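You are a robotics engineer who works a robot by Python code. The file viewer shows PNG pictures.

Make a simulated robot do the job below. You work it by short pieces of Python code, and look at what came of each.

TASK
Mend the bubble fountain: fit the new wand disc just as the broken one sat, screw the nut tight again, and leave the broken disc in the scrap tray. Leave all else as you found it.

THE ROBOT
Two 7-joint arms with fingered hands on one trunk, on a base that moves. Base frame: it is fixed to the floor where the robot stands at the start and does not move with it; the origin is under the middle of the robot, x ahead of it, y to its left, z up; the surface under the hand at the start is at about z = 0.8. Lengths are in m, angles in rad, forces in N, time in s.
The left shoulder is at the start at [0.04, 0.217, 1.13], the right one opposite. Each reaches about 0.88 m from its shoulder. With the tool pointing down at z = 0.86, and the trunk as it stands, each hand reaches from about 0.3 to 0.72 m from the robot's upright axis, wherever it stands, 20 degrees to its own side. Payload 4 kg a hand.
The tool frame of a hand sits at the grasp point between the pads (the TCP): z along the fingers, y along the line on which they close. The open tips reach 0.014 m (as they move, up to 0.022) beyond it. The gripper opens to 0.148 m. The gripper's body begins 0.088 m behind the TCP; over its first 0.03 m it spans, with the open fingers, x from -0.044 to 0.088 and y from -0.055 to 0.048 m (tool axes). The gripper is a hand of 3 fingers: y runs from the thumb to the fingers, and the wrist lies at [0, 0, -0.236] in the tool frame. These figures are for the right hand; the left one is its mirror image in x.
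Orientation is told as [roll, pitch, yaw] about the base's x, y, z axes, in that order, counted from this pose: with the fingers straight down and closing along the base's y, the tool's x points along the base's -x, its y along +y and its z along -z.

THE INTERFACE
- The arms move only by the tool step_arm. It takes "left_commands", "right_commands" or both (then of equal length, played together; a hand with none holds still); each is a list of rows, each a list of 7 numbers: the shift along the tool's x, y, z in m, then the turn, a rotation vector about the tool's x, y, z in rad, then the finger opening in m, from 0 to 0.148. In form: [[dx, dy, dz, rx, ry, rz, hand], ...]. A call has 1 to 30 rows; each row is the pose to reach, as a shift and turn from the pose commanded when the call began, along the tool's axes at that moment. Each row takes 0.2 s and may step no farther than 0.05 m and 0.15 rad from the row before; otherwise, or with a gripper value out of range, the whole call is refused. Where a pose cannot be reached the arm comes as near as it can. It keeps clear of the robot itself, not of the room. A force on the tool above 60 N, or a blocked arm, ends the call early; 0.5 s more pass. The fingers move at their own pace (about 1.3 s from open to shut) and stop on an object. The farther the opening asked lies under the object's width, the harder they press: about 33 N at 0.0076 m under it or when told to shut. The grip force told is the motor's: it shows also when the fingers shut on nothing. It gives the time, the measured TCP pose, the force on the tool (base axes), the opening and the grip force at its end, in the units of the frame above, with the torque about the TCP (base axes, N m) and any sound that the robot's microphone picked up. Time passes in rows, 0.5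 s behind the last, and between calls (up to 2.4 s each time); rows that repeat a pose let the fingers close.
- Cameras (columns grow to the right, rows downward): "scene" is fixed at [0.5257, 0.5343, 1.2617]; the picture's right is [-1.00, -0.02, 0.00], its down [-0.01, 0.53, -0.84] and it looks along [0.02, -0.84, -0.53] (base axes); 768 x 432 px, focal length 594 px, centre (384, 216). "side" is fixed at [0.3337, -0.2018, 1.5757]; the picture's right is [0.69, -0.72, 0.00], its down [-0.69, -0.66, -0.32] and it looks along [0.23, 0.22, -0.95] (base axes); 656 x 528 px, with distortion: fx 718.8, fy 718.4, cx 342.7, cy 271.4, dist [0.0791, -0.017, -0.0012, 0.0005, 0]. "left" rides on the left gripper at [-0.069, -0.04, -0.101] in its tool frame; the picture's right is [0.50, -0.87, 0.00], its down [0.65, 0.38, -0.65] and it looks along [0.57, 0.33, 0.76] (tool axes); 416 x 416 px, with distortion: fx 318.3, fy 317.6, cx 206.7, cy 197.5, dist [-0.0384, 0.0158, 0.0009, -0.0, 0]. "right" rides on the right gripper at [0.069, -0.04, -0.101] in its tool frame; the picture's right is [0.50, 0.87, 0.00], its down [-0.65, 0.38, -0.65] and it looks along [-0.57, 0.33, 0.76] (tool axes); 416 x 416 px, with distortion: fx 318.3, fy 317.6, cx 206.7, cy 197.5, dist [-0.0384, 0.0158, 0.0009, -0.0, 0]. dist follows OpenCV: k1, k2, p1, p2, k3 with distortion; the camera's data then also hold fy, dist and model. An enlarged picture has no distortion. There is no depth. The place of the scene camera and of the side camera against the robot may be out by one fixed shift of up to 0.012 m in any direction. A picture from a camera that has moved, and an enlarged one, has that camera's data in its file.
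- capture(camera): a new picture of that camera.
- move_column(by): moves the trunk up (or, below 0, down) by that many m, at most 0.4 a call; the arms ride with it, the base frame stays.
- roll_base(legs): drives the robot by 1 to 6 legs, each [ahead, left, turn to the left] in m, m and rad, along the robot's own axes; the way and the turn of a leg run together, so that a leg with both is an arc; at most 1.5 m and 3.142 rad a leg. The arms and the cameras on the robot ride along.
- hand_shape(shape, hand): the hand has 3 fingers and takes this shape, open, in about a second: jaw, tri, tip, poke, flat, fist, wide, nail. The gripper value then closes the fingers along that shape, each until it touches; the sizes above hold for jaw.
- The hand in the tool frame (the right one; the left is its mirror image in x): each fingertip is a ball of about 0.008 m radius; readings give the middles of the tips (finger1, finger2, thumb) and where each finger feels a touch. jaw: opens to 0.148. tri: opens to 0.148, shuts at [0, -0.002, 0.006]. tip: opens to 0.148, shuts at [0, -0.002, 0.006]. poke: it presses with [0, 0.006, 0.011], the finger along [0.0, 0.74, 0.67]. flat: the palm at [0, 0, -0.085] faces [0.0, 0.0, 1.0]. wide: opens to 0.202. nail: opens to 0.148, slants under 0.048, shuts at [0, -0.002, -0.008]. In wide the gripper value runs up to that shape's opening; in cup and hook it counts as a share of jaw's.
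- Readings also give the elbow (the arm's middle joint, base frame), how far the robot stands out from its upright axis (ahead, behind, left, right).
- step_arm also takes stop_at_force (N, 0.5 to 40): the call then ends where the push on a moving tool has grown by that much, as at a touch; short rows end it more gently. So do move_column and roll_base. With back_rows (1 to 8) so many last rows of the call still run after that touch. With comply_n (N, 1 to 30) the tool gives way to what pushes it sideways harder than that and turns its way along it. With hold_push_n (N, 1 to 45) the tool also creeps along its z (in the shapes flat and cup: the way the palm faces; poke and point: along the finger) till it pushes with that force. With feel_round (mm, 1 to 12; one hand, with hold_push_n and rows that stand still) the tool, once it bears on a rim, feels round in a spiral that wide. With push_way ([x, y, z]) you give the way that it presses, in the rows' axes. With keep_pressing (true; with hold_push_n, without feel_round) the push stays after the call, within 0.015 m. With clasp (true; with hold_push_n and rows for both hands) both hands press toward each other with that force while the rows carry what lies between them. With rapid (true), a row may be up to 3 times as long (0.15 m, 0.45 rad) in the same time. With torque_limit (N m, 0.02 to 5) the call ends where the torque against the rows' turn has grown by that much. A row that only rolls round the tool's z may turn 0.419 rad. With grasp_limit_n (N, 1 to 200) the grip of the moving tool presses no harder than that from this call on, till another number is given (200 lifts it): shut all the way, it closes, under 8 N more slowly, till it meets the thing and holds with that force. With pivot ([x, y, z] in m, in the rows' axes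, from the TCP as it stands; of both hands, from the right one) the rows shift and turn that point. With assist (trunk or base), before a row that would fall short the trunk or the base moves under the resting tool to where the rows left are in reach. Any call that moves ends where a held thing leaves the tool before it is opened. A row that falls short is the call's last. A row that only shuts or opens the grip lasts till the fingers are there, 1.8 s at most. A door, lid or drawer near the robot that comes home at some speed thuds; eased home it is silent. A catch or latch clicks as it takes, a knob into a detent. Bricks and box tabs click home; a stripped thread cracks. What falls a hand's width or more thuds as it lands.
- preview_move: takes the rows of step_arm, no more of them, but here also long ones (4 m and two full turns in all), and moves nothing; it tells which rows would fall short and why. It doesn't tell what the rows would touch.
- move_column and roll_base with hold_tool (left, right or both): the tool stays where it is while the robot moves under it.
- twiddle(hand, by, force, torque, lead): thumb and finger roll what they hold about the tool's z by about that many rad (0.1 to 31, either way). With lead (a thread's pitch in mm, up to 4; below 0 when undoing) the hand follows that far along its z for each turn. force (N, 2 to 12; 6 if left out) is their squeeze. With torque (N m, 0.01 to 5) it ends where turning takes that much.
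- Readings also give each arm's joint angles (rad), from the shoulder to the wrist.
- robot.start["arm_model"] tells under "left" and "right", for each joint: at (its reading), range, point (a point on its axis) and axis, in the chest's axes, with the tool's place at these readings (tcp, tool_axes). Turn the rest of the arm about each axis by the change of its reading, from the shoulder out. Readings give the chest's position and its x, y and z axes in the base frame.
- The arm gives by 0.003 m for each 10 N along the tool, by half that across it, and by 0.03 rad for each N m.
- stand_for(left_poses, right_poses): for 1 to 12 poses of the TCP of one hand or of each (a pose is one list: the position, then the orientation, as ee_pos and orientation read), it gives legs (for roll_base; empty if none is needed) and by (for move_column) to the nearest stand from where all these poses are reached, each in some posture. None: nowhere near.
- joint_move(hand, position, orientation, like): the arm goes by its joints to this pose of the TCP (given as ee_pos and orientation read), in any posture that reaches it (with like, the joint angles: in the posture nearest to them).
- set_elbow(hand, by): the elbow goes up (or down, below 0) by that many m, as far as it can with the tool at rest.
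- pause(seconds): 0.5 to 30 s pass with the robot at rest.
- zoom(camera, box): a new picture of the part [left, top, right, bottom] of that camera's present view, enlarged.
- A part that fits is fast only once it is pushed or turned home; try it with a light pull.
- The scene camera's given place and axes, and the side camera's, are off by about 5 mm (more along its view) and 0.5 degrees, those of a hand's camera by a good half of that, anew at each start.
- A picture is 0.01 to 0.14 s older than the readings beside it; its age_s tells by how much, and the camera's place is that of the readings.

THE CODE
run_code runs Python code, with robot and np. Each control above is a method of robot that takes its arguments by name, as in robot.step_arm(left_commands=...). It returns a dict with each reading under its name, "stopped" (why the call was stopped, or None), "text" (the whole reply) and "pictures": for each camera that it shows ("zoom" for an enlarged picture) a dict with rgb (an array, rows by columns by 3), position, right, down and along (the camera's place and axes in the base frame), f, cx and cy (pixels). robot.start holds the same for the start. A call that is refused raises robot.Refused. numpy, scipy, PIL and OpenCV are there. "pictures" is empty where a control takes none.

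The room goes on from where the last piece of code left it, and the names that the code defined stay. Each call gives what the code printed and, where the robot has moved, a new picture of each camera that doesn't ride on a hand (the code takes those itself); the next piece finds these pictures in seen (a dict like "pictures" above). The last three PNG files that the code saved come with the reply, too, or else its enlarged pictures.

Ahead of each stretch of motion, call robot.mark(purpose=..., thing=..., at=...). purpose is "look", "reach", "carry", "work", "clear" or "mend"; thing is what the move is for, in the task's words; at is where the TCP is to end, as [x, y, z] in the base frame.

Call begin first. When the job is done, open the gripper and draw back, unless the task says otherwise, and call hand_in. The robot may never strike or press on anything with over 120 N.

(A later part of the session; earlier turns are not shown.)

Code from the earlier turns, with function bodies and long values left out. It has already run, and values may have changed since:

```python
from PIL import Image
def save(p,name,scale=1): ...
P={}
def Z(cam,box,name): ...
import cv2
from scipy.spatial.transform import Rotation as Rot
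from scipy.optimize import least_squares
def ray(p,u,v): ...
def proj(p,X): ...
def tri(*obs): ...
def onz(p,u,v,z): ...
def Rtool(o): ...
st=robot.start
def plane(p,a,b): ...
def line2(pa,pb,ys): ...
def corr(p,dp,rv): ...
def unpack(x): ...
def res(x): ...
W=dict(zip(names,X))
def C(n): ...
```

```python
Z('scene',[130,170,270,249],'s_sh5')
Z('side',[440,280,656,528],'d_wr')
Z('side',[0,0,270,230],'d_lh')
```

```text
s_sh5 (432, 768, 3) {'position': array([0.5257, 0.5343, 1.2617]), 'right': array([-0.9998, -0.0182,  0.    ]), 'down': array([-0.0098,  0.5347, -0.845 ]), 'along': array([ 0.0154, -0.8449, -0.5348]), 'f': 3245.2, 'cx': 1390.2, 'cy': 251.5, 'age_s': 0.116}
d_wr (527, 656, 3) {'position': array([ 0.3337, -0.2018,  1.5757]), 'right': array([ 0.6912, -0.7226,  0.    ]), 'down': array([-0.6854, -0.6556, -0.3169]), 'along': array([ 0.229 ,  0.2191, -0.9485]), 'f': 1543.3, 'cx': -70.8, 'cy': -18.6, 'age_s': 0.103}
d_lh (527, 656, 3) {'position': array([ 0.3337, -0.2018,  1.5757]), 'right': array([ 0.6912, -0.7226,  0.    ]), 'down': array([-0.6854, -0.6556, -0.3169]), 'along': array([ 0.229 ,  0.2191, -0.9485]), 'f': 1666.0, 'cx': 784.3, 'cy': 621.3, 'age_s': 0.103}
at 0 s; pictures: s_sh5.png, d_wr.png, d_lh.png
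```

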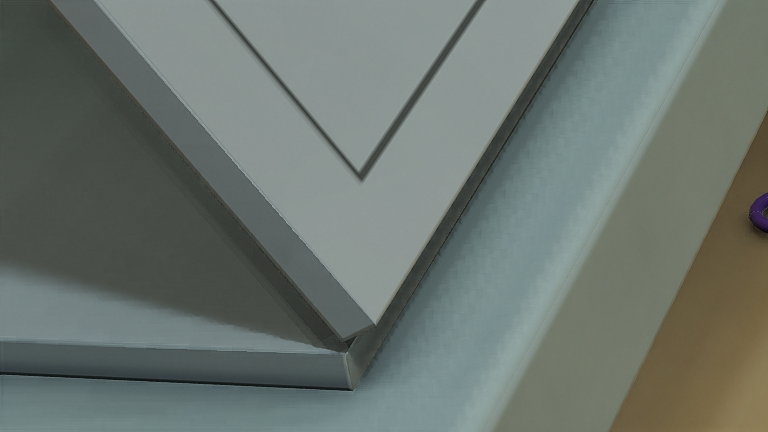

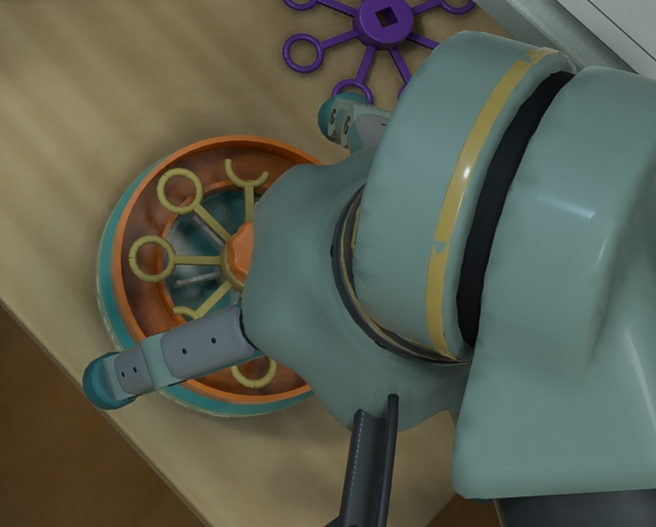

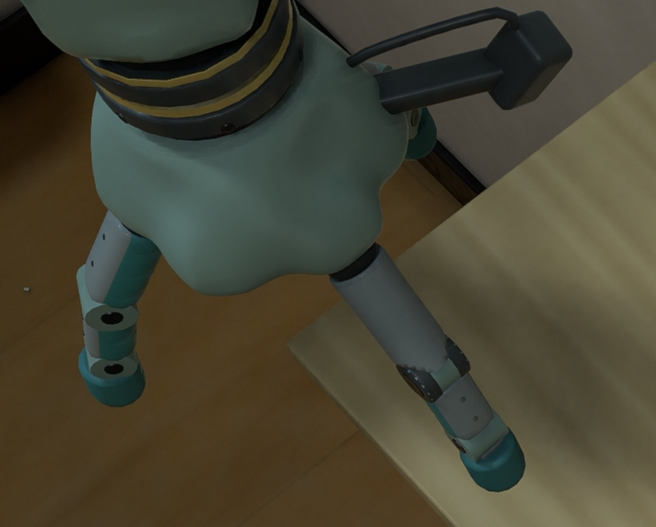

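```python
for z in np.arange(1.08,1.18,.01):
    c=onz(C('s_sh5'),376,324,z); c2=onz(C('s_sh5'),573,0,z); ey=(c2-c)/np.linalg.norm(c2-c)
    o,d=ray(C('s_sh5'),77,0); q=o+d*((c-o)@ey)/(d@ey); eu=(q-c)/np.linalg.norm(q-c); n=np.cross(ey,eu)
    o,d=ray(C('s_sh5'),362,177); f=o+d*((c-o)@n)/(d@n)
    cs=onz(C('d_sh4'),200,222,z); o,d=ray(C('d_sh4'),173,132); fs=o+d*((cs-o)@n)/(d@n)
    print(round(z,2),c,eu,round((f-c)@ey,4),round((f-c)@eu,4),'|',cs,round((fs-cs)@ey,4),round((fs-cs)@eu,4))
wr=np.array(st['right_ee_pos'])+[0,0,.236]
print(proj(C('d_wr'),wr),proj(C('d_wr'),wr+[.04,0,0]),proj(C('d_wr'),wr+[.04,0,-.05]))
for z in(1.14,1.16,1.187,1.2):print(z,onz(C('d_wr'),545,48,z),onz(C('d_wr'),465,32,z),onz(C('d_wr'),640,75,z))
```

```text
1.08 [0.6235 0.2834 1.08  ] [ 0.5363 -0.0275  0.8436] 0.014 0.0091 | [ 0.5938 -0.0402  1.08  ] -0.0103 0.0076
1.09 [0.6175 0.2983 1.09  ] [ 0.5363 -0.0275  0.8436] 0.0132 0.0086 | [ 0.5884 -0.0434  1.09  ] -0.0101 0.0075
1.1 [0.6115 0.3132 1.1   ] [ 0.5363 -0.0275  0.8436] 0.0124 0.008 | [ 0.5829 -0.0466  1.1   ] -0.0099 0.0073
1.11 [0.6055 0.328  1.11  ] [ 0.5363 -0.0275  0.8436] 0.0116 0.0075 | [ 0.5774 -0.0497  1.11  ] -0.0096 0.0071
1.12 [0.5995 0.3429 1.12  ] [ 0.5363 -0.0275  0.8436] 0.0107 0.007 | [ 0.572  -0.0529  1.12  ] -0.0094 0.007
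1.13 [0.5935 0.3578 1.13  ] [ 0.5363 -0.0275  0.8436] 0.0099 0.0064 | [ 0.5665 -0.0561  1.13  ] -0.0092 0.0068
1.14 [0.5876 0.3727 1.14  ] [ 0.5363 -0.0275  0.8436] 0.0091 0.0059 | [ 0.5611 -0.0593  1.14  ] -0.009 0.0067
1.15 [0.5816 0.3876 1.15  ] [ 0.5363 -0.0275  0.8436] 0.0083 0.0054 | [ 0.5556 -0.0625  1.15  ] -0.0088 0.0065
1.16 [0.5756 0.4025 1.16  ] [ 0.5363 -0.0275  0.8436] 0.0075 0.0049 | [ 0.5501 -0.0657  1.16  ] -0.0086 0.0063
1.17 [0.5696 0.4174 1.17  ] [ 0.5363 -0.0275  0.8436] 0.0066 0.0043 | [ 0.5447 -0.0689  1.17  ] -0.0084 0.0062
[[545.0593 223.522 ]] [[641.7368 107.2095]] [[563.6269 149.7276]]
1.14 [ 0.5374 -0.2369  1.14  ] [ 0.5255 -0.2177  1.14  ] [ 0.5495 -0.261   1.14  ]
1.16 [ 0.5276 -0.2349  1.16  ] [ 0.5163 -0.2165  1.16  ] [ 0.5391 -0.2579  1.16  ]
1.187 [ 0.5144 -0.2322  1.187 ] [ 0.5038 -0.215   1.187 ] [ 0.5251 -0.2536  1.187 ]
1.2 [ 0.508  -0.2308  1.2   ] [ 0.4978 -0.2143  1.2   ] [ 0.5183 -0.2515  1.2   ]
at 0 s; pictures: none, as the robot has not moved
```

```python
from scipy.interpolate import PchipInterpolator
cur=dict(robot.start)
def upd(r,show=True,h='right'):
    global cur
    cur.update({k:v for k,v in r.items() if k not in('pictures',)})
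    if show:
        print('t',r.get('time'),'stopped:',r.get('stopped'))
        for k in('ee_pos','orientation','contact_force','torque','width','grasp_force','fingertips','joint angles','elbow'):
            print('  ',k,r.get(h+'_'+k))
        for k in r:
            if not k.startswith(('left_','right_')) and k not in('pictures','text','time','stopped','chest axes','stands out','robot x, y, heading','trunk travel left (down, up)'): print('  ',k,r[k])
            if k.startswith(h+'_') and k[len(h)+1:] not in('ee_pos','orientation','contact_force','torque','width','grasp_force','fingertips','joint angles','elbow','shape'): print('  ',k,r[k])
    return r
def pose(h='right'): return np.array(cur[h+'_ee_pos'],float),Rtool(cur[h+'_orientation'])
def to_rows(poses,h='right'):
    p0,R0=pose(h)
    return [[*map(float,R0.T@(np.array(p)-p0)),*map(float,Rot.from_matrix(R0.T@R).as_rotvec()),float(w)] for p,R,w in poses]
def Ryt(yaw,tilt=0,az=0):
    # hand yawed about the vertical, then fingers leaned by tilt toward the horizontal direction az
    ax=np.array([np.sin(az),-np.cos(az),0.])
    return Rot.from_rotvec(ax*tilt).as_matrix()@Rtool([0,0,yaw])
def spline(wps,h='right',v=.025,om=.09,n=None,w0=None):
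    p0,R0=pose(h)
    if w0 is None:w0=cur[h+'_width']
    Q=[np.r_[p0,0,0,0,min(max(w0,0),.148)]]+[np.r_[p,Rot.from_matrix(R@R0.T).as_rotvec(),w] for p,R,w in wps]
    Q=np.array(Q);d=np.maximum(np.maximum(np.linalg.norm(np.diff(Q[:,:3],axis=0),axis=1)/v,np.linalg.norm(np.diff(Q[:,3:6],axis=0),axis=1)/om),np.maximum(abs(np.diff(Q[:,6]))/.025,.3))
    s=np.r_[0,np.cumsum(d)];f=PchipInterpolator(s,Q)
    if n is None:n=int(np.ceil(s[-1]*1.25))+1
    u=np.arange(1,n+1)/n;u=.5*u+.5*(3*u**2-2*u**3)
    return [(q[:3],Rot.from_rotvec(q[3:6]).as_matrix()@R0,min(max(q[6],0),.148)) for q in f(u*s[-1])]
def go(poses,h='right',show=True,**kw):
    return upd(robot.step_arm(**{h+'_commands':to_rows(poses,h)},**kw),show,h)
def preview(poses,h='right'):
    print(robot.preview_move(**{h+'_commands':to_rows(poses,h)})['text'])
O=np.array([W[k][:2] for k in('o-5','o85','o130','o220')])
s=least_squares(lambda c:np.linalg.norm(O-c,axis=1)-.0437,[.5,-.23]);AX=s.x;print('axis',AX,s.fun,np.degrees(np.arctan2(*(O-AX).T[::-1])))
def wid(n,px,X):return px/P[n]['f']*((X-C(n)['position'])@C(n)['along'])
print('nut d',wid('s_n',136,W['nut']),wid('r_f',101,W['nut']),'old hub',wid('s_n',131,W['nut']),'new hub',wid('s_d',111,W['hub']),'base',wid('s_f',326,np.r_[AX,.83]))
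def zat(n,v,u,xy):
    o,d=ray(C(n),u,v);return (o+d*(xy[1]-o[1])/d[1])[2]
print('nut front top,knurl bottom, bottom',[zat('s_n',v,353,AX+[0,.0135]) for v in(118,165,186)],'hub top/bottom',[zat('s_n',v,353,AX+[0,.0135]) for v in(205,264)])
print('new hub',[zat('s_d',v,376,W['hub'][:2]+[0,.0135]) for v in(211,257)])
hc=[onz(C('d_d'),u,v,.813) for u,v in[(315,243),(350,230),(366,265),(331,279)]];print(np.array(hc),np.linalg.norm(np.diff(hc+hc[:1],axis=0),axis=1))
preview(spline([(np.r_[AX,.90],Ryt(0),.045)]))
```

```text
axis [ 0.4981 -0.2295] [0.0005 0.0003 0.0001 0.0006] [  -3.3402   85.8226  130.3484 -138.1644]
nut d 0.028369944092310098 0.029466738367460964 old hub 0.027326931441857525 new hub 0.028005620597609814 base 0.12769606993655902
nut front top,knurl bottom, bottom [np.float64(0.9017856304118685), np.float64(0.8911596465693812), np.float64(0.8863642457556962)] hub top/bottom [np.float64(0.8819998792286468), np.float64(0.8682896344051064)]
new hub [np.float64(0.8125006480095532), np.float64(0.7990126878877059)]
[[ 0.6536 -0.1966  0.813 ]
 [ 0.6615 -0.2004  0.813 ]
 [ 0.6574 -0.2082  0.813 ]
 [ 0.6494 -0.2045  0.813 ]] [0.0088 0.0088 0.0088 0.009 ]
every row is in reach
right fingertips at the last pose, as now bent (base frame): [[0.427, -0.189, 0.897], [0.569, -0.189, 0.897], [0.498, -0.312, 0.897]]
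at 0 s; pictures: scene, side
```

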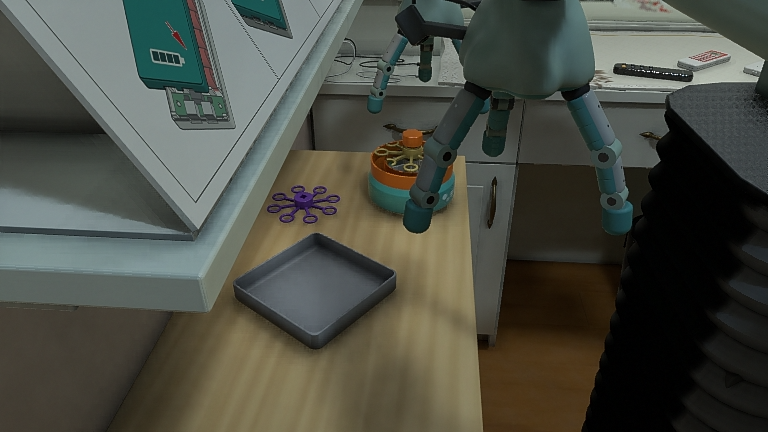

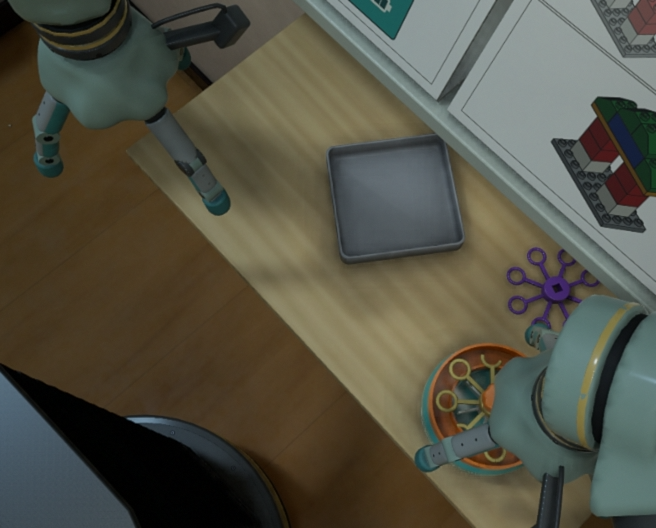

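```python
AX=np.array([0.4985,-0.2298])
robot.mark(purpose='reach',thing='nut',at=[AX[0],AX[1],0.900])
upd(robot.hand_shape(shape='tip',hand='right'))
go(spline([(np.r_[AX,.922],Ryt(0),.05)],v=.012))
P['r_1']=robot.capture(camera='right')['pictures']['right'];save(P['r_1'],'r_1.png',2)
Z('scene',[350,90,478,200],'s_1')
```

```text
t 0.9 stopped: None
   ee_pos [0.4787, -0.2587, 0.9514]
   orientation [0.001, 0.003, -0.001]
   contact_force [0.6, 0.1, 0.1]
   torque [-0.01, 0.01, 0.01]
   width 0.1478
   grasp_force 0.1
   fingertips [[0.0705, 0.0407, 0.0059], [-0.0708, 0.0411, 0.0061], [0.0, -0.0817, 0.0055]]
   joint angles [1.592, 0.855, -1.396, 1.848, -2.267, 2.173, 1.81]
   elbow [0.3021, -0.4732, 1.1421]
   chest position [0.0053, -0.001, 1.1281]
t 3.6 stopped: None
   ee_pos [0.4987, -0.2301, 0.9238]
   orientation [0.001, 0.003, -0.002]
   contact_force [-0.1, 0.2, -0.8]
   torque [-0.02, 0.0, -0.01]
   width 0.0486
   grasp_force 0.1
   fingertips [[0.0285, 0.016, 0.0064], [-0.0286, 0.0165, 0.0056], [0.0004, -0.0328, 0.0063]]
   joint angles [1.529, 0.766, -1.4, 1.787, -2.3, 2.121, 1.862]
   elbow [0.3236, -0.4472, 1.1236]
   right joints allow a turn about the tool's z of [1.571, -5.061]
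   chest position [0.0054, -0.0008, 1.1281]
s_1 (432, 768, 3) {'position': array([0.5257, 0.5343, 1.2617]), 'right': array([-0.9998, -0.0182,  0.    ]), 'down': array([-0.0098,  0.5347, -0.845 ]), 'along': array([ 0.0154, -0.8449, -0.5348]), 'f': 2330.7, 'cx': 266.2, 'cy': 494.8, 'age_s': 0.107}
at 4 s; pictures: scene, side, r_1.png, s_1.png
```

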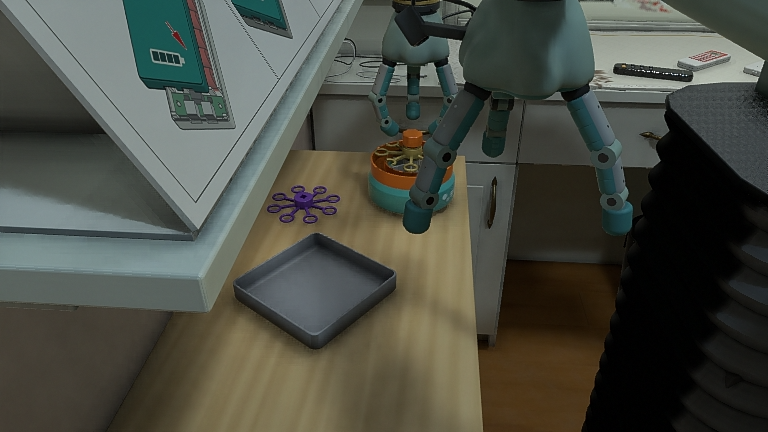

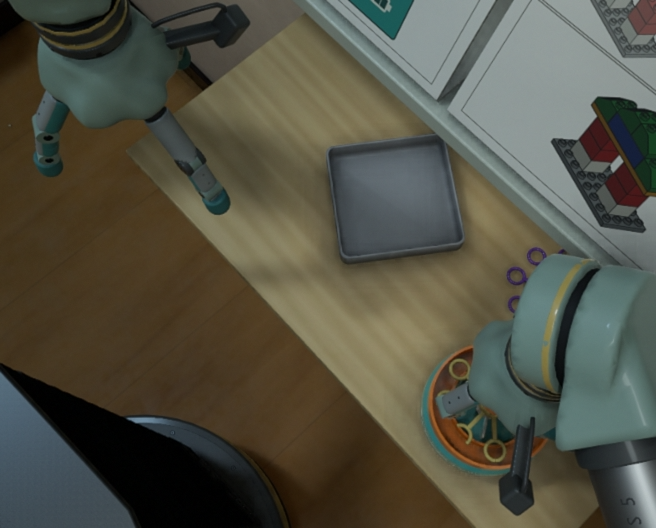

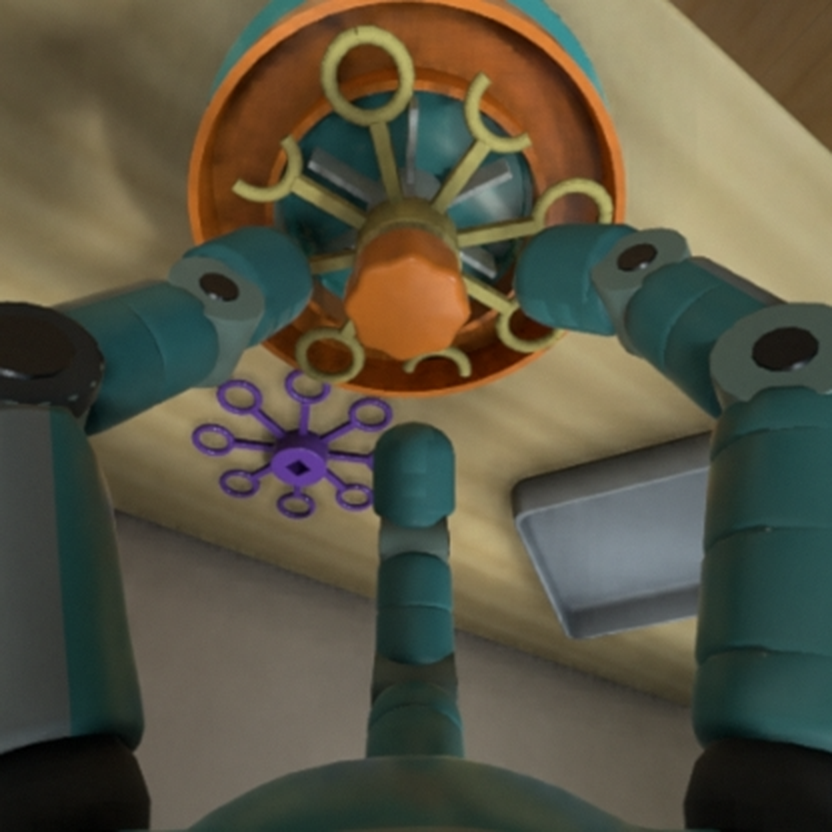

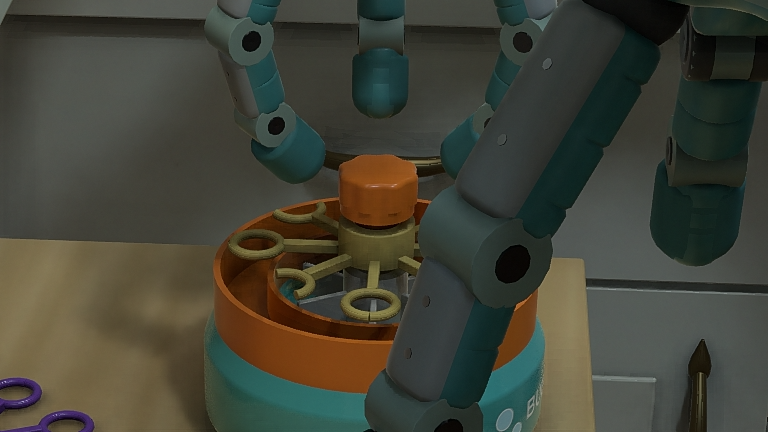

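```python
Z('right',[150,90,260,200],'r_1z')
Z('side',[480,220,656,480],'d_1')
def mark_img(n,pts,out,cam=None):
    im=P[n]['rgb'].copy();k=2
    im=cv2.resize(im,None,fx=k,fy=k,interpolation=cv2.INTER_CUBIC)
    for u,v in proj(cam or C(n),np.array(pts)):
        cv2.circle(im,(int(round((u+.5)*k)),int(round((v+.5)*k))),2,(255,255,255),-1)
    Image.fromarray(im).save(out)
def circ(c,r,z,n=24): return [np.array([c[0]+r*np.cos(a),c[1]+r*np.sin(a),z]) for a in np.arange(n)*2*np.pi/n]
mark_img('r_1z',circ(AX,.0145,.9012)+[np.r_[AX,.9017]],'r_1z.png')
p,R=pose();wr=p-R[:,2]*.236
o=C('d_1')['position']
mark_img('d_1',[wr]+circ(wr,.045,wr[2]),'d_1.png')
```

```text
r_1z (416, 416, 3) {'position': array([ 0.4301, -0.2705,  1.0257]), 'right': array([-0.5002,  0.8659,  0.0034]), 'down': array([0.6572, 0.3771, 0.6525]), 'along': array([ 0.5637,  0.3286, -0.7577]), 'f': 1193.4, 'cx': 214.2, 'cy': 406.5, 'age_s': 0.109}
d_1 (527, 656, 3) {'position': array([ 0.3337, -0.2018,  1.5757]), 'right': array([ 0.6912, -0.7226,  0.    ]), 'down': array([-0.6854, -0.6556, -0.3169]), 'along': array([ 0.229 ,  0.2191, -0.9485]), 'f': 1468.0, 'cx': -35.3, 'cy': 104.4, 'age_s': 0.127}
at 4 s; pictures: r_1z.png, d_1.png
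```

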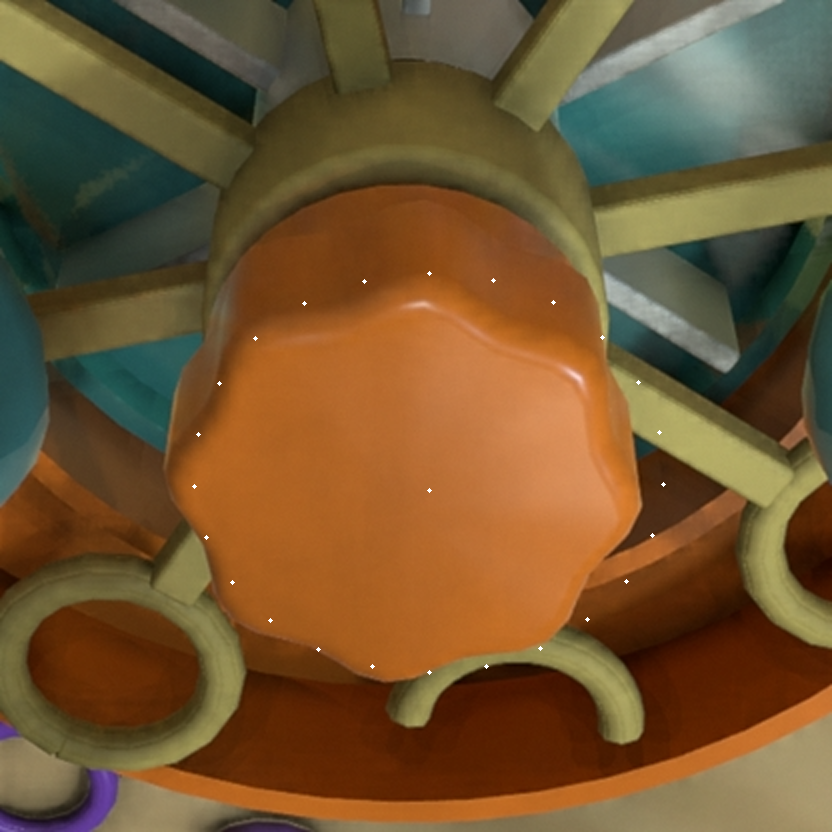

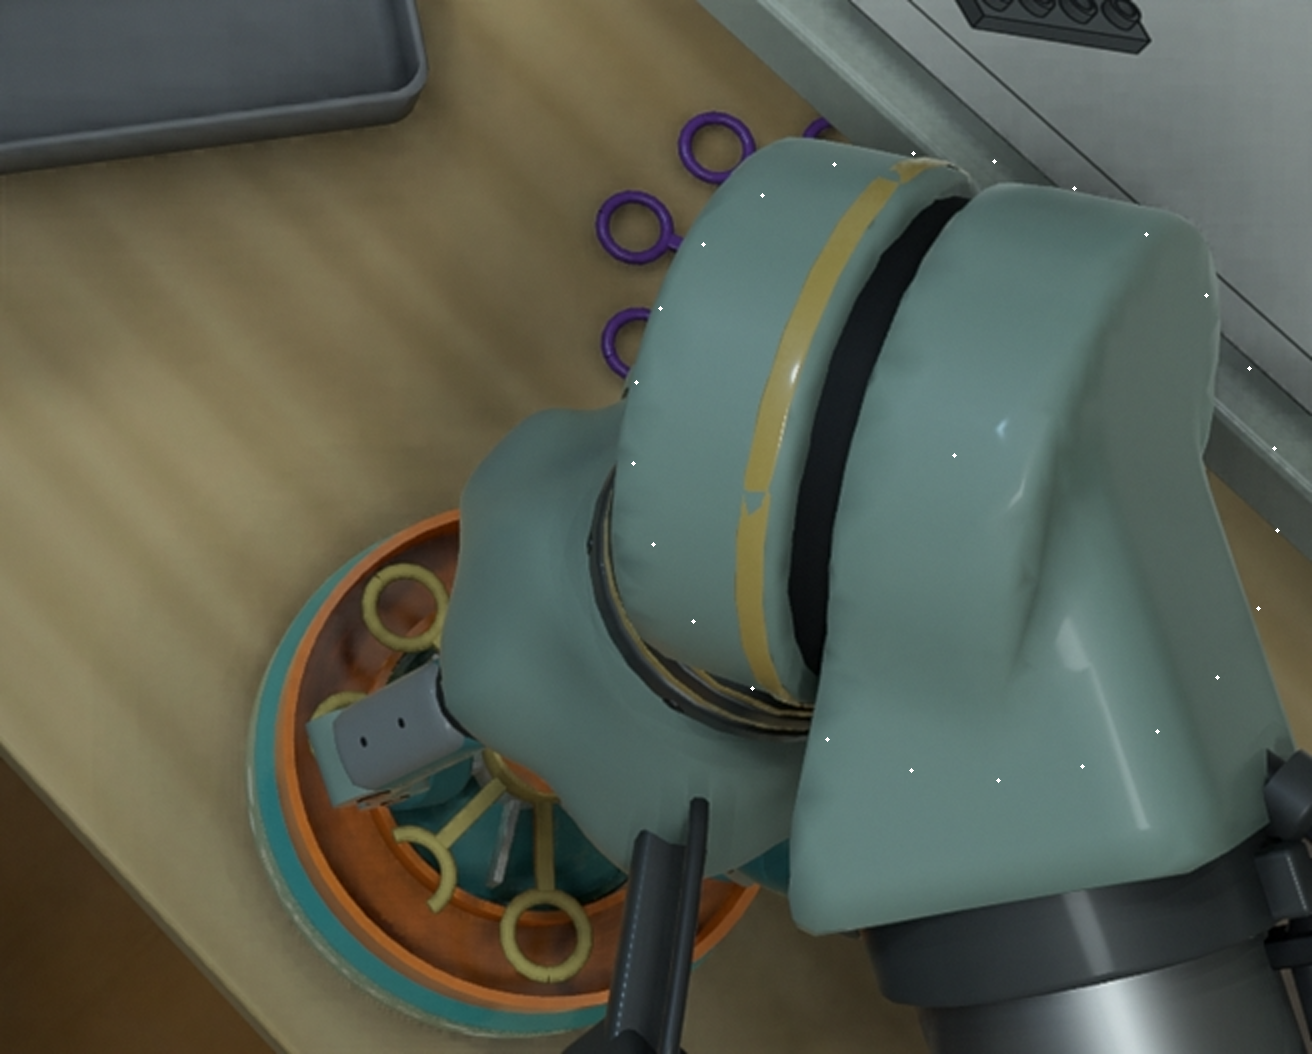

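```python
AX=np.array([0.4993,-0.2310])
go(spline([(np.r_[AX,.9005],Ryt(0),.042)],v=.008),show=True)
p,R=pose()
go([(p,R,0.0)]*2,grasp_limit_n=20)
P['s_2']=robot.zoom(camera='scene',box=[350,100,478,220])['pictures']['zoom'];save(P['s_2'],'s_2.png')
P['r_2']=robot.capture(camera='right')['pictures']['right'];save(P['r_2'],'r_2.png',2)
```

```text
t 5.0 stopped: None
   ee_pos [0.4983, -0.2335, 0.9015]
   orientation [0.003, -0.005, -0.002]
   contact_force [0.4, -0.6, -0.1]
   torque [-0.01, 0.02, 0.0]
   width 0.0399
   grasp_force 0.0
   fingertips [[0.0248, 0.0149, 0.0062], [-0.0254, 0.0152, 0.0054], [-0.0003, -0.029, 0.0061]]
   joint angles [1.478, 0.773, -1.398, 1.796, -2.321, 2.075, 1.883]
   elbow [0.32, -0.4506, 1.1087]
   right joints allow a turn about the tool's z of [1.396, -5.061]
   chest position [0.0055, -0.0009, 1.1281]
t 6.3 stopped: None
   ee_pos [0.4981, -0.2317, 0.9005]
   orientation [0.002, -0.005, -0.002]
   contact_force [0.2, -0.5, -0.5]
   torque [-0.01, 0.01, -0.01]
   width 0.023
   grasp_force 20.0
   fingertips [[0.0172, 0.0094, 0.0063], [-0.0172, 0.0101, 0.0056], [-0.0004, -0.0187, 0.006]]
   joint angles [1.477, 0.773, -1.398, 1.798, -2.323, 2.073, 1.885]
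   elbow [0.3193, -0.4475, 1.1067]
   right_mean force [-0.08, -0.44, 0.43]
   right_touch [[0.0116, 0.0079, 0.0064], [-0.0131, 0.0081, 0.0065], [-0.0009, -0.0144, 0.0057]]
   right joints allow a turn about the tool's z of [1.396, -5.061]
   chest position [0.0056, -0.0012, 1.128]
at 6 s; pictures: scene, side, s_2.png, r_2.png
```

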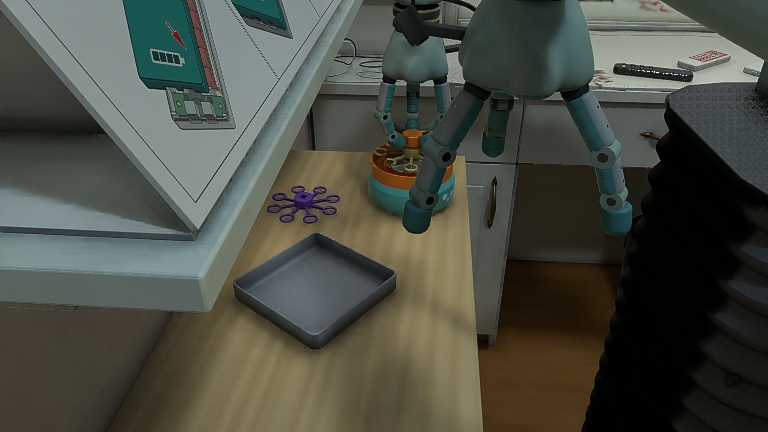

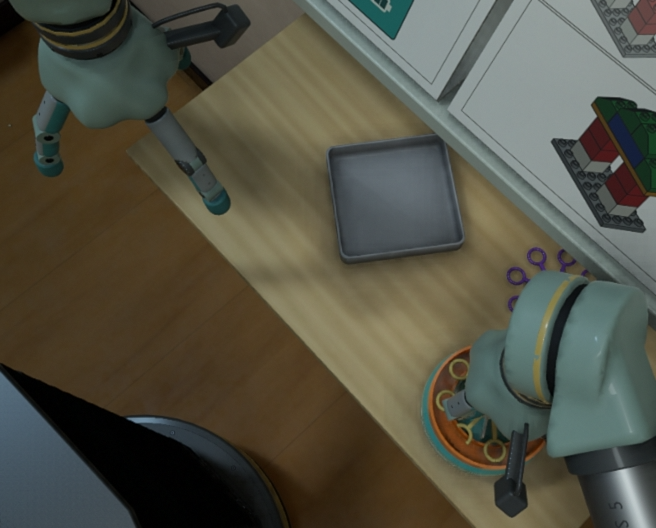

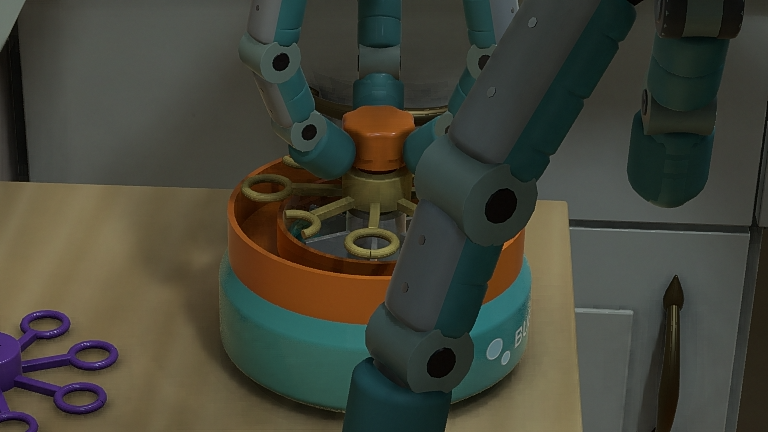

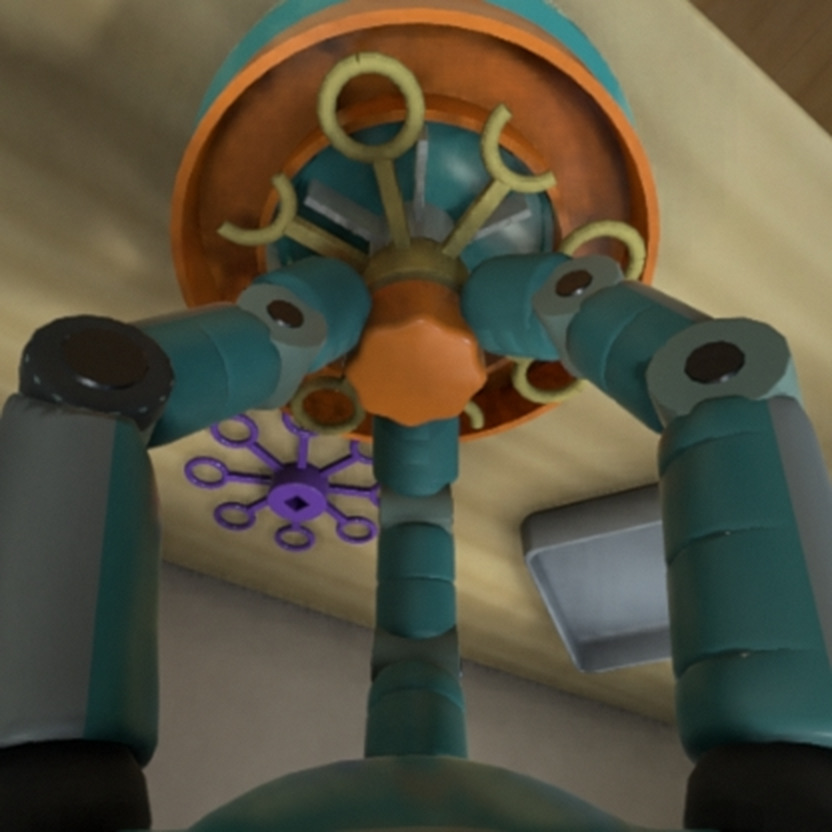

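```python
robot.mark(purpose='work',thing='nut',at=[0.498,-0.2315,0.901])
upd(robot.step_arm(right_commands=[[0,0,0,0,0,-a,0] for a in(.04,.09,.14,.19,.24,.28)],torque_limit=0.6,grasp_limit_n=30))
P['s_3']=robot.zoom(camera='scene',box=[350,100,478,220])['pictures']['zoom'];save(P['s_3'],'s_3.png')
P['r_3']=robot.capture(camera='right')['pictures']['right'];save(P['r_3'],'r_3.png',2)
```

```text
t 8.0 stopped: None
   ee_pos [0.4983, -0.2316, 0.9003]
   orientation [0.001, -0.004, 0.279]
   contact_force [-1.1, -1.9, 0.5]
   torque [0.0, -0.05, -0.07]
   width 0.0238
   grasp_force 30.2
   fingertips [[0.0164, 0.0096, 0.0045], [-0.0172, 0.0101, 0.0056], [0.0003, -0.0187, 0.0048]]
   joint angles [1.508, 0.775, -1.445, 1.794, -2.283, 2.033, 1.627]
   elbow [0.3216, -0.4524, 1.1197]
   right_touch [[0.0116, 0.0085, 0.006], [-0.0126, 0.0079, 0.0062], [-0.0013, -0.0148, 0.0062]]
   right joints allow a turn about the tool's z of [1.745, -4.712]
   chest position [0.0055, -0.0012, 1.128]
at 8 s; pictures: scene, side, s_3.png, r_3.png
```

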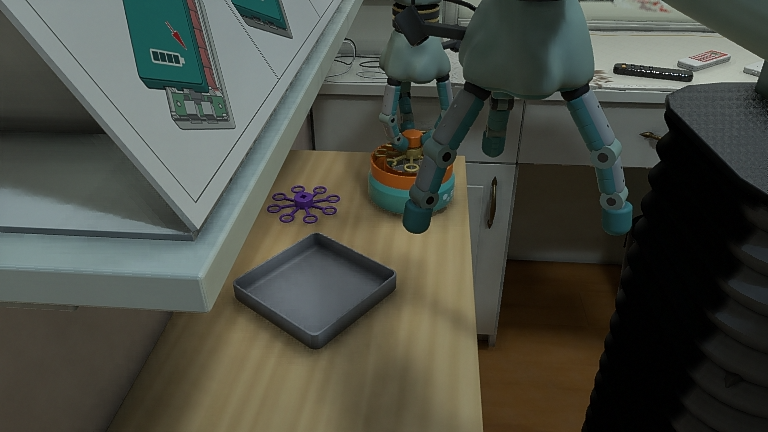

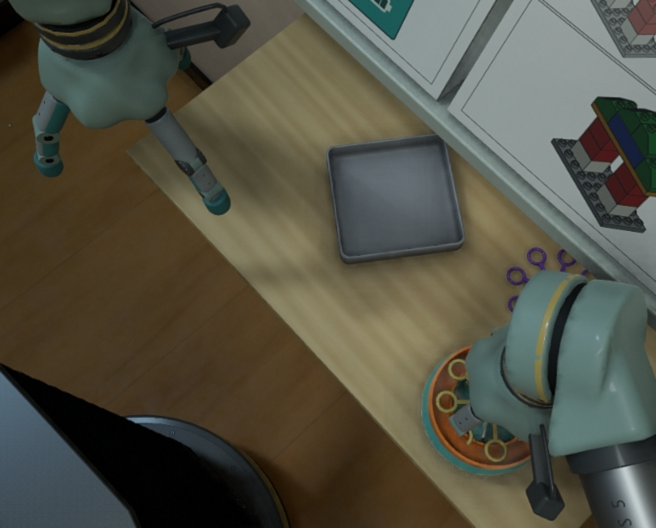

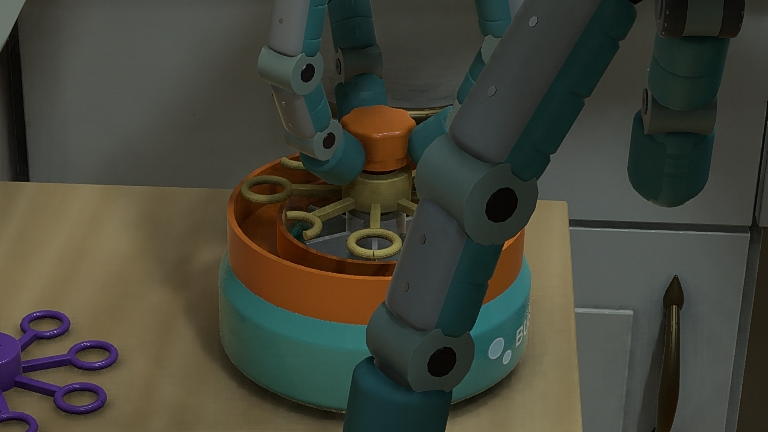

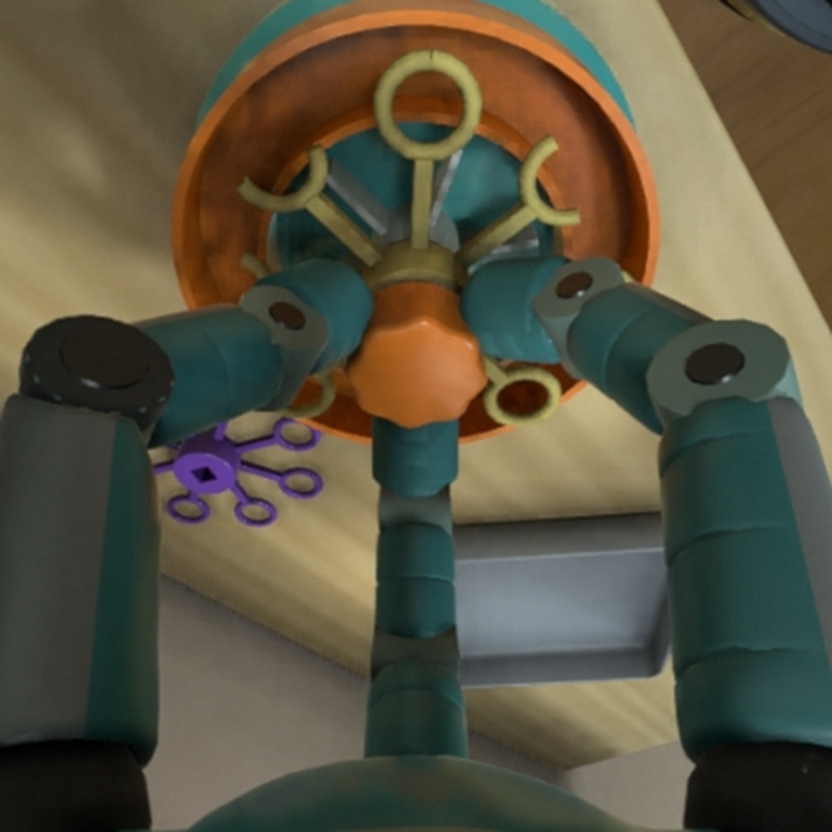

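```python
r=upd(robot.twiddle(hand='right',by=-3.1,force=8,lead=-2.0))
print(r['text'][:600])
P['s_4']=robot.zoom(camera='scene',box=[350,100,478,220])['pictures']['zoom'];save(P['s_4'],'s_4.png')
P['r_4']=robot.capture(camera='right')['pictures']['right'];save(P['r_4'],'r_4.png',2)
```

```text
t 19.4 stopped: None
   ee_pos [0.4991, -0.2289, 0.9038]
   orientation [-0.002, 0.001, -2.904]
   contact_force [-0.9, -0.5, -0.7]
   torque [0.01, 0.01, 0.01]
   width 0.0332
   grasp_force 0.0
   fingertips [[0.0204, 0.0127, 0.0053], [-0.0212, 0.012, 0.0058], [0.0004, -0.0253, 0.0063]]
   joint angles [1.784, 0.756, -1.847, 1.789, -1.963, 1.689, -1.319]
   elbow [0.3216, -0.4461, 1.1811]
   right_mean force [-0.22, 0.3, 0.02]
   chest position [0.0055, -0.0008, 1.1281]
   fingers rolled -3.107
   strokes 2
time: 19.4
left_ee_pos: [0.4337, 0.1316, 1.0226]
left_orientation: [0.001, 0.002, 0.001]
left_contact_force: [-0.7, -0.2, -0.6]
left_mean force: [-0.24, -0.11, 0.22]
left_torque: [-0.01, -0.04, -0.04]
left_width: 0.1479
left_grasp_force: 0.0
left_shape: jaw
left_fingertips: [[-0.0703, 0.041, 0.0062], [0.0708, 0.0408, 0.006], [-0.0004, -0.0823, 0.006]]
left_joint angles: [1.834, 0.592, -1.485, 1.944, -2.004, 2.108, -0.911]
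left_elbow: [0.3472, 0.3957, 1.2169]
right_ee_pos: [0.4991, -0.2289, 0.9038]
right_orientation: [-0.002, 0.001, -2.904]
right_contact_force: [-0.9, -0.5, -0.7]
right_mean for
at 19 s; pictures: scene, side, s_4.png, r_4.png
```

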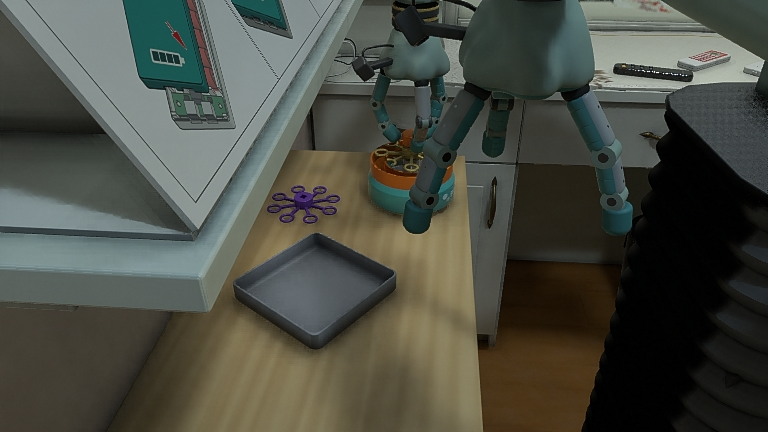

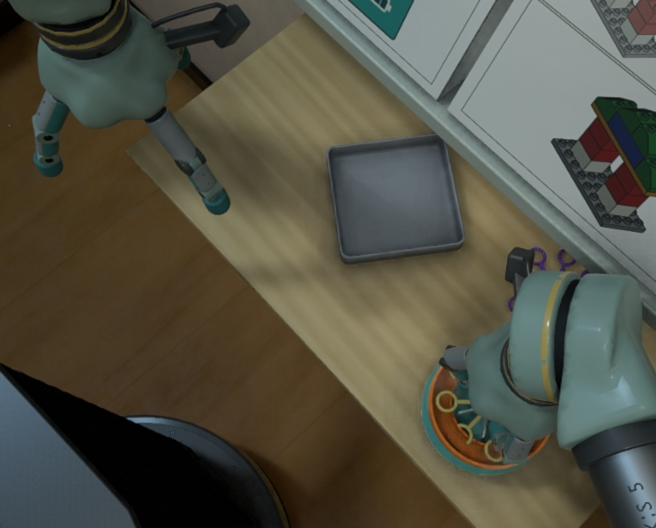

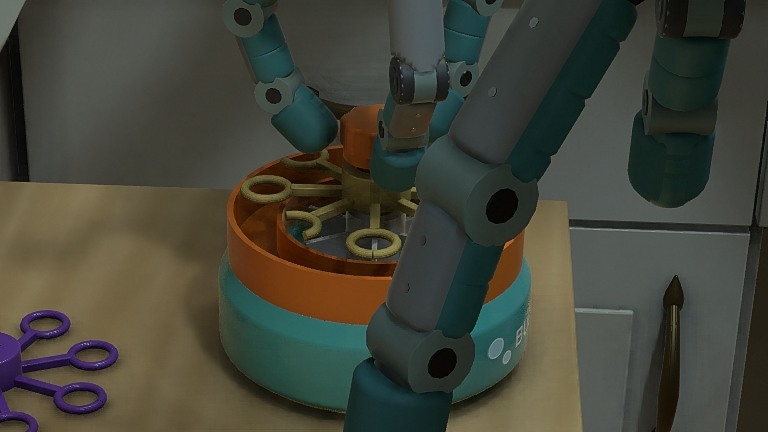

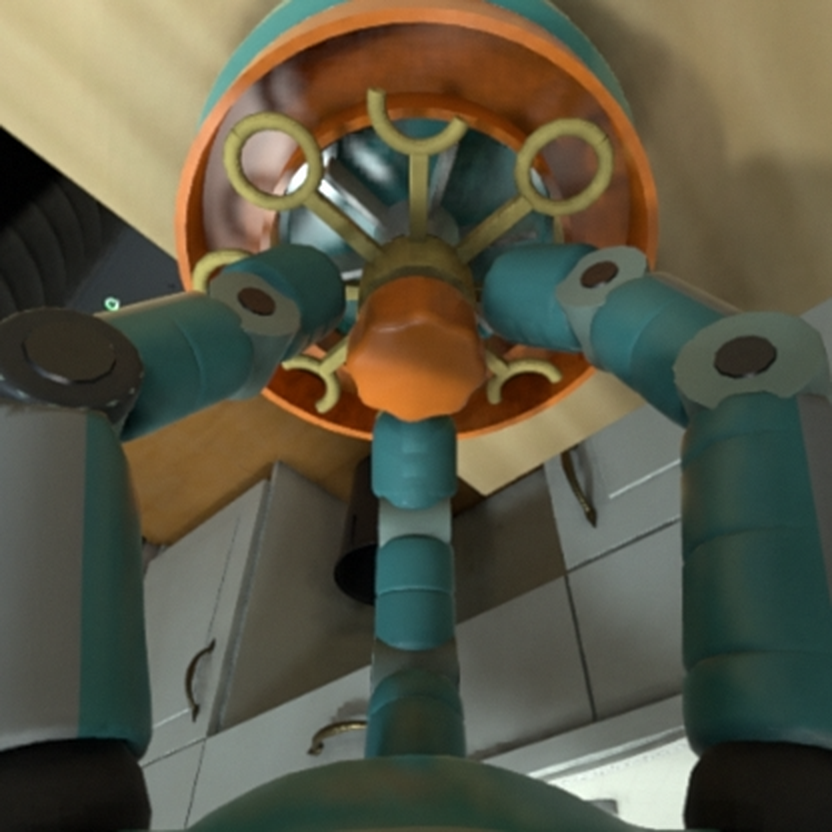

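```python
Z('scene',[385,120,449,184],'s_n4')
Image.fromarray(np.vstack([P['s_n']['rgb'][30:280,200:520],P['s_n4']['rgb'][30:280,200:520]])).resize((640,1000),Image.LANCZOS).save('cmp.png')
print(r['text'][-500:])
```

```text
s_n4 (432, 768, 3) {'position': array([0.5257, 0.5343, 1.2617]), 'right': array([-0.9998, -0.0182,  0.    ]), 'down': array([-0.0098,  0.5347, -0.845 ]), 'along': array([ 0.0154, -0.8449, -0.5348]), 'f': 4005.8, 'cx': 161.2, 'cy': 648.0, 'age_s': 0.1}
 tip
right_fingertips: [[0.0204, 0.0127, 0.0053], [-0.0212, 0.012, 0.0058], [0.0004, -0.0253, 0.0063]]
right_joint angles: [1.784, 0.756, -1.847, 1.789, -1.963, 1.689, -1.319]
right_elbow: [0.3216, -0.4461, 1.1811]
trunk travel left (down, up): [-0.3, 0.206]
robot x, y, heading: [-0.0012, -0.0026, -0.001]
stands out: [0.582, 0.276, 0.459, 0.52]
chest position: [0.0055, -0.0008, 1.1281]
chest axes: [[1.0, 0.0, -0.0047], [0.0, 1.0, 0.0004], [0.0047, -0.0004, 1.0]]
fingers rolled: -3.107
strokes: 2
at 19 s; pictures: s_n4.png, cmp.png
```

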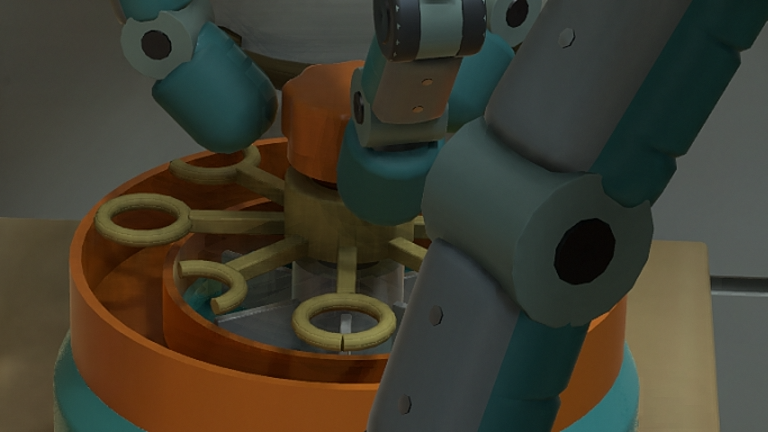

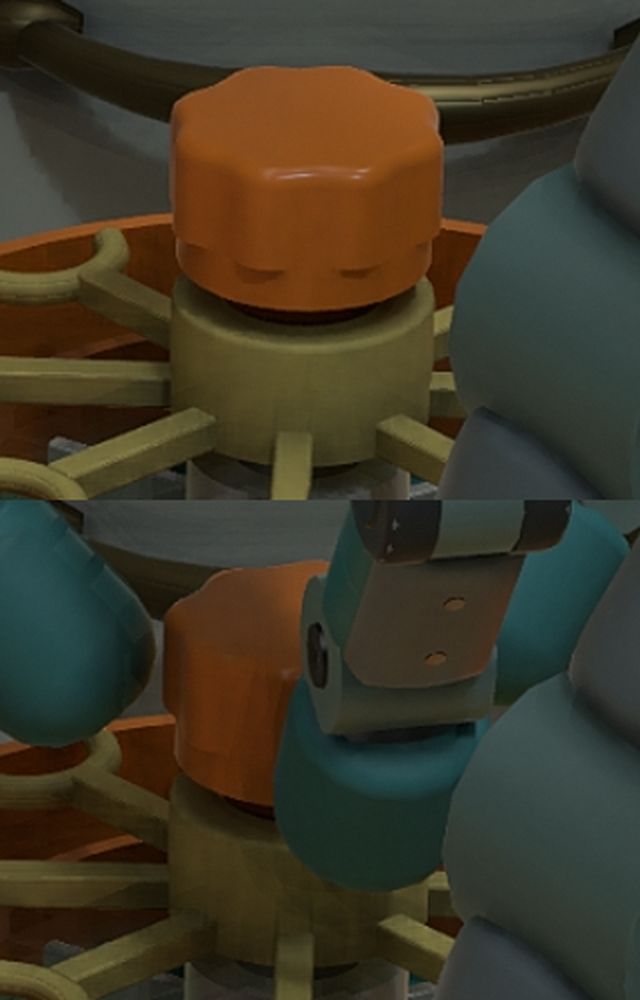

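```python
r=upd(robot.twiddle(hand='right',by=-12.6,force=8,lead=-1.5))
Z('scene',[385,110,449,184],'s_n5')
P['r_5']=robot.capture(camera='right')['pictures']['right'];save(P['r_5'],'r_5.png',2)
```

```text
t 80.4 stopped: None
   ee_pos [0.4999, -0.2311, 0.9069]
   orientation [-0.012, 0.001, -2.871]
   contact_force [-0.4, -0.3, 0.1]
   torque [0.03, 0.0, -0.02]
   width 0.0351
   grasp_force 0.1
   fingertips [[0.0224, 0.0131, 0.0059], [-0.0224, 0.0125, 0.0064], [0.0004, -0.0253, 0.0063]]
   joint angles [1.789, 0.761, -1.845, 1.787, -1.95, 1.688, -1.361]
   elbow [0.3199, -0.4489, 1.1809]
   right_mean force [0.02, -0.34, -0.14]
   chest position [0.0055, -0.0008, 1.1281]
   fingers rolled -12.601
   strokes 5
s_n5 (432, 768, 3) {'position': array([0.5257, 0.5343, 1.2617]), 'right': array([-0.9998, -0.0182,  0.    ]), 'down': array([-0.0098,  0.5347, -0.845 ]), 'along': array([ 0.0154, -0.8449, -0.5348]), 'f': 3464.5, 'cx': 191.4, 'cy': 618.8, 'age_s': 0.12}
at 80 s; pictures: scene, side, s_n5.png, r_5.png
```

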